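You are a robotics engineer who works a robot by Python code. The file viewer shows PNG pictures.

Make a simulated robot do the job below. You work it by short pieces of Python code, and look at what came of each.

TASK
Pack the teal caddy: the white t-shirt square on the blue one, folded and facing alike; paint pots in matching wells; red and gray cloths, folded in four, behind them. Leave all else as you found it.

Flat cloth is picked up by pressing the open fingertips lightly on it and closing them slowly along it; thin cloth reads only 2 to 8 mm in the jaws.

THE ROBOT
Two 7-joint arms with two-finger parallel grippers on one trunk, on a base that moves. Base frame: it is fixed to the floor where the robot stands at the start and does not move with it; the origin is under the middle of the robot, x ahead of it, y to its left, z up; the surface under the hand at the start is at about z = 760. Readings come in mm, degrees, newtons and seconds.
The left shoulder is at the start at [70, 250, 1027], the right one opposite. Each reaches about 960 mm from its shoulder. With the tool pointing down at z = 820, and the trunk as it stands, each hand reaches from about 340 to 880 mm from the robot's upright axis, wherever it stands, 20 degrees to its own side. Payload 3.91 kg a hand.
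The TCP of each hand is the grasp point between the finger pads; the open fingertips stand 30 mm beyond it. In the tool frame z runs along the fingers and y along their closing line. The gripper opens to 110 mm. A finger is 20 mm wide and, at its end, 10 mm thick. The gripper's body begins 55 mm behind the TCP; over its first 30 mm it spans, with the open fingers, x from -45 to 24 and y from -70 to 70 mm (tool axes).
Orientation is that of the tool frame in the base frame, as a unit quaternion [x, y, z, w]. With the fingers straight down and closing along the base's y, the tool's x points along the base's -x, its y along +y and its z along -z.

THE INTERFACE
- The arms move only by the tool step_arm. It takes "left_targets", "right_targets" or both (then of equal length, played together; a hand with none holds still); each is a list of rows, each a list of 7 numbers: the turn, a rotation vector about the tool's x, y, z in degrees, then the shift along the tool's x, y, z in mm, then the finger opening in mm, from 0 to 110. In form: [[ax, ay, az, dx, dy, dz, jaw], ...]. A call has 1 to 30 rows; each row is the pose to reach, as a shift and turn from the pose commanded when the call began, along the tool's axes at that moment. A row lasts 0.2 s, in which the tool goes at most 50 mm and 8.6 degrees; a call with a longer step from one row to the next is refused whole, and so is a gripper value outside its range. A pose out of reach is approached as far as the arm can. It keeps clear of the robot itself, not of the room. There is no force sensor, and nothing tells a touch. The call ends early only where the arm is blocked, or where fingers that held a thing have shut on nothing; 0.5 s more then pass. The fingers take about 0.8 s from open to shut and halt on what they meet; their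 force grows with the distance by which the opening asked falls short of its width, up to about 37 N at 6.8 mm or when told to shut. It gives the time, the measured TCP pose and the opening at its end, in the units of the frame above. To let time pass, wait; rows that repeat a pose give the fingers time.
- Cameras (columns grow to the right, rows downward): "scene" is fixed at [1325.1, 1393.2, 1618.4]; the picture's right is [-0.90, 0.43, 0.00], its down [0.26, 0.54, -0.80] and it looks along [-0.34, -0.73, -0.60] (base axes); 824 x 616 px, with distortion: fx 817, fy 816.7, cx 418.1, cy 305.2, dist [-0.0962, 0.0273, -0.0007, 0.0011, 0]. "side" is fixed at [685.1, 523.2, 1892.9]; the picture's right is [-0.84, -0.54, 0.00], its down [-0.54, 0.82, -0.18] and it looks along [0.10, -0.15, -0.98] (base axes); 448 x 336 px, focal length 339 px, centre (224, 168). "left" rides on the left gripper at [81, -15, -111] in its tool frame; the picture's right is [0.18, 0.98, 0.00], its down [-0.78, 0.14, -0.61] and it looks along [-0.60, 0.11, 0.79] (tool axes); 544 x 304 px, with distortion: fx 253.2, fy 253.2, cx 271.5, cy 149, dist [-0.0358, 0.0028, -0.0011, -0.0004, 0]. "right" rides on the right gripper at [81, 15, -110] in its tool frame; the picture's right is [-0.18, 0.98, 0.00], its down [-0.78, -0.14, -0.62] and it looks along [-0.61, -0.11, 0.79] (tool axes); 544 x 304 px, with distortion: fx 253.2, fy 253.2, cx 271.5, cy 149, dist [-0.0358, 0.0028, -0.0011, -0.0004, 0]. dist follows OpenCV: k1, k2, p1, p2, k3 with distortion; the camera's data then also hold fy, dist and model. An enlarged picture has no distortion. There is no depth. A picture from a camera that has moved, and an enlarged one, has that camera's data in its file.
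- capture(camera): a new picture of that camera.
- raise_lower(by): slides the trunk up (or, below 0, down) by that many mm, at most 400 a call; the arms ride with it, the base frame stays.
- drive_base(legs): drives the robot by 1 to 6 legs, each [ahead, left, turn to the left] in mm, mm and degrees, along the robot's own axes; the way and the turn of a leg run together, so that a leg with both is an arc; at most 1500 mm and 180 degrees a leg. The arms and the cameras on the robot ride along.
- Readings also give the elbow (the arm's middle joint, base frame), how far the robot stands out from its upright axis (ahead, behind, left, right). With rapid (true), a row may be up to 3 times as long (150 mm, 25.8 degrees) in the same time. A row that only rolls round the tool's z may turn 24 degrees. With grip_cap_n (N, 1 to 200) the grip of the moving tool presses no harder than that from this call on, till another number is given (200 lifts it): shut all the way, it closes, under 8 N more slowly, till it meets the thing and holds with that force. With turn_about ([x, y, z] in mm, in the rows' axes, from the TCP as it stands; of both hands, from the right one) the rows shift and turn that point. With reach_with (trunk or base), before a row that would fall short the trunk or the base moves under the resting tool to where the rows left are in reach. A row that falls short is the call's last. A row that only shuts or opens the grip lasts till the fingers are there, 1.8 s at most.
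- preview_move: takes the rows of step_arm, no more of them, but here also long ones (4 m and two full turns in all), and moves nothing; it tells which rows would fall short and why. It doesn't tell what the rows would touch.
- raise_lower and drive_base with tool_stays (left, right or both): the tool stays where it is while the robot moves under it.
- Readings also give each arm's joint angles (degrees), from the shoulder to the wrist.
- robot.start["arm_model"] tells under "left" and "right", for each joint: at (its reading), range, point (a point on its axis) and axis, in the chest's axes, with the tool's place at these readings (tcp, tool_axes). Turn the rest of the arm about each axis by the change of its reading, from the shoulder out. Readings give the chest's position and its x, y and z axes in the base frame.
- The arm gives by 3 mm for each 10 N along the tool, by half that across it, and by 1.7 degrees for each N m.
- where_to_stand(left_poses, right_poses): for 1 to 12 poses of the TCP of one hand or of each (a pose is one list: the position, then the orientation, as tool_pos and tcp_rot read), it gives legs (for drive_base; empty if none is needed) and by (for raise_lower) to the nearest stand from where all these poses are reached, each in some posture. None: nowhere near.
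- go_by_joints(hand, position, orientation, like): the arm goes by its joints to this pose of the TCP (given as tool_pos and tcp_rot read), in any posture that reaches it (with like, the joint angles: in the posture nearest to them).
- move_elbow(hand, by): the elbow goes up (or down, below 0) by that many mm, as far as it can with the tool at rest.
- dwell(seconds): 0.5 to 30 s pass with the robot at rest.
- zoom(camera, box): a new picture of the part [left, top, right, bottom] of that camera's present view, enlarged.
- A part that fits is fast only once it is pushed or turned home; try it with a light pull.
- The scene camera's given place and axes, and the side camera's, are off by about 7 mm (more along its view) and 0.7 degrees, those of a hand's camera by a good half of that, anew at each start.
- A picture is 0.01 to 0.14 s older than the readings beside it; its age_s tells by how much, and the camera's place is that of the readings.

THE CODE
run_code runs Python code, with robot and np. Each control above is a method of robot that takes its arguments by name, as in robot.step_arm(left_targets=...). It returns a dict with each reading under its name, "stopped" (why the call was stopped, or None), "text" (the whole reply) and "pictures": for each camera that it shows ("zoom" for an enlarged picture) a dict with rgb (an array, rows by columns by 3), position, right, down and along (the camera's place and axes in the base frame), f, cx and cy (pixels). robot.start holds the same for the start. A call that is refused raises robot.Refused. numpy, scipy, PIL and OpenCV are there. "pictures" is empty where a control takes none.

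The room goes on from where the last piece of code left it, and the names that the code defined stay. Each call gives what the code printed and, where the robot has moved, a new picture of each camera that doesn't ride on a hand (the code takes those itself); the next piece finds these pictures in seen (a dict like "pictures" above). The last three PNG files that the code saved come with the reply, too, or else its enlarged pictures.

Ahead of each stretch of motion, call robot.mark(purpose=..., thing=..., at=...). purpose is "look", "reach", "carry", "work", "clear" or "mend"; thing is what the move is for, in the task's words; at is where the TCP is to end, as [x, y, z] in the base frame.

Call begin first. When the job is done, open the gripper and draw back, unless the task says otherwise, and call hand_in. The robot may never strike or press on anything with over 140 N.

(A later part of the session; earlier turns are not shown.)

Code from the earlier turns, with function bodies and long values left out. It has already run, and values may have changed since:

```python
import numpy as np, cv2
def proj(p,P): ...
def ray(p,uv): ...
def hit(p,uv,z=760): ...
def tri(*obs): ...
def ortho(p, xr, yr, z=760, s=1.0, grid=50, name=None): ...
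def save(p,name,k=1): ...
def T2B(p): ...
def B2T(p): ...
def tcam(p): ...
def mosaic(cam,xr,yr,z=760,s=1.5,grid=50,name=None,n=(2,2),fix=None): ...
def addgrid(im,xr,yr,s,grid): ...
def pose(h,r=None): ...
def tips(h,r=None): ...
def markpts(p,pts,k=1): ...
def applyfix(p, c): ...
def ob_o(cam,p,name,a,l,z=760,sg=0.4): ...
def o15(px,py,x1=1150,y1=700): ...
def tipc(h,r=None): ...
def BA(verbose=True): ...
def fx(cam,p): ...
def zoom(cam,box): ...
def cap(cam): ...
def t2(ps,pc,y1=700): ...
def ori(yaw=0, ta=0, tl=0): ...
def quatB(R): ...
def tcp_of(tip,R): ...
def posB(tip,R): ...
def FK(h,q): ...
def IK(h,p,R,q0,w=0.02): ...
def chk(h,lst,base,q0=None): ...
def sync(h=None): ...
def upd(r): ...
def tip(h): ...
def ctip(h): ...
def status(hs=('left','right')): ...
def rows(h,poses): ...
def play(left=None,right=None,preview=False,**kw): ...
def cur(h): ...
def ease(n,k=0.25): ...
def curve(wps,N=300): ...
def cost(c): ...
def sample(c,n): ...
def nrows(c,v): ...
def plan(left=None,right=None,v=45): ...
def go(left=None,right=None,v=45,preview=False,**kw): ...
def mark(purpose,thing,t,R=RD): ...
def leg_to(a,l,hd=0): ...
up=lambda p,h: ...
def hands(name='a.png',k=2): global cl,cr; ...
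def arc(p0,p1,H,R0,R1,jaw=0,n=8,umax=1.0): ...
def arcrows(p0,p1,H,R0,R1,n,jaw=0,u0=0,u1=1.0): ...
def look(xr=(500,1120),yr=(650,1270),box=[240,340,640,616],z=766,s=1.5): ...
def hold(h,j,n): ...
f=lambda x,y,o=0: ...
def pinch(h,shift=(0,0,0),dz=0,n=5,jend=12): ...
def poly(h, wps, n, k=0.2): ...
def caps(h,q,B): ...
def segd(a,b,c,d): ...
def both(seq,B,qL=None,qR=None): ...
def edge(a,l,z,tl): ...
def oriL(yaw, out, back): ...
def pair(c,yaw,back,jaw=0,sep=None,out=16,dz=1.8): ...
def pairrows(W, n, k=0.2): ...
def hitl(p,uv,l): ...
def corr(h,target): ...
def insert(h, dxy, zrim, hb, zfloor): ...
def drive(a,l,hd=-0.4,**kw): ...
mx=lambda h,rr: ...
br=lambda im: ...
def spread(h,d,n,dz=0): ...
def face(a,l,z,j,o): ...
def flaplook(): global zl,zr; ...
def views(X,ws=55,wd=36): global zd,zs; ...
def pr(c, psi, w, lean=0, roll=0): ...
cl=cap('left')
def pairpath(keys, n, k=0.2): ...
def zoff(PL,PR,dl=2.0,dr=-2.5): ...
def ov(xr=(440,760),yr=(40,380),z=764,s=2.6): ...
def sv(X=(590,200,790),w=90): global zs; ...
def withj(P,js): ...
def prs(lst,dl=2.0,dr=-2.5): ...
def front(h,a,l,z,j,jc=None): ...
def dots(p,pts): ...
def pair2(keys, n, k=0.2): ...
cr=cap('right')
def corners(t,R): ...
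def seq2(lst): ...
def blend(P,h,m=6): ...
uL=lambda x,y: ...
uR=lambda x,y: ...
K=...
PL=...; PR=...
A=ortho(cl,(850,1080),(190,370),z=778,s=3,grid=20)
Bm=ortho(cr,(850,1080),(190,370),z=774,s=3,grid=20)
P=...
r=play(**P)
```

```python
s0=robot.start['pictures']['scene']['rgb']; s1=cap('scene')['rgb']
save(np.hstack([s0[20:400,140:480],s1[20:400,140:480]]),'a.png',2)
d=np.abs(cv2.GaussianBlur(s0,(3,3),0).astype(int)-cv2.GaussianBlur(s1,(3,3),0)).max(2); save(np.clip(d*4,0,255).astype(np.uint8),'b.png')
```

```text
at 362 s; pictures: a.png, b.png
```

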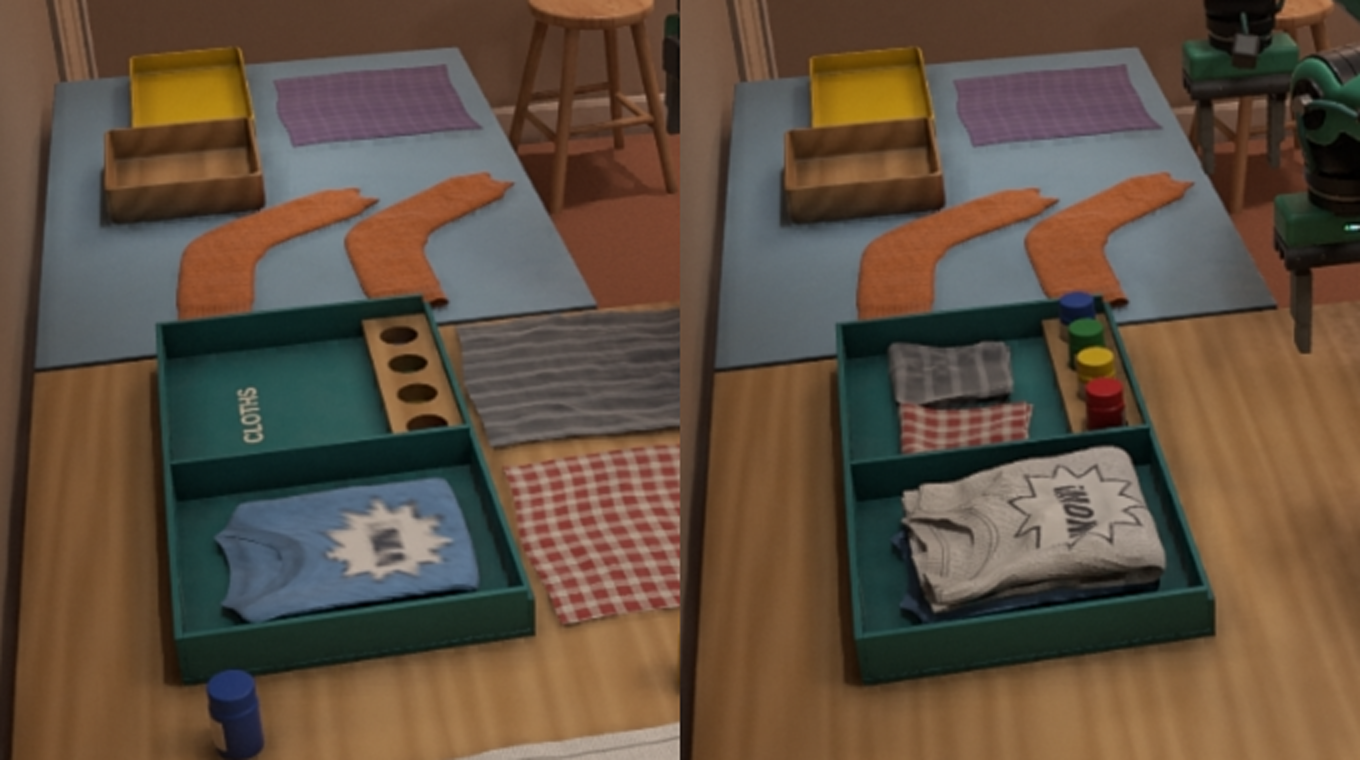

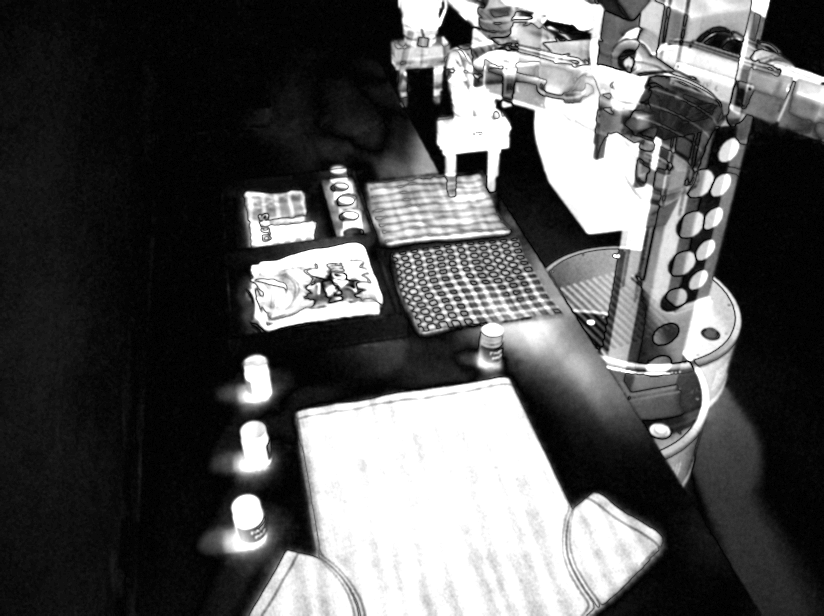

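Request:
hand_in()

```text
Handed in.
```

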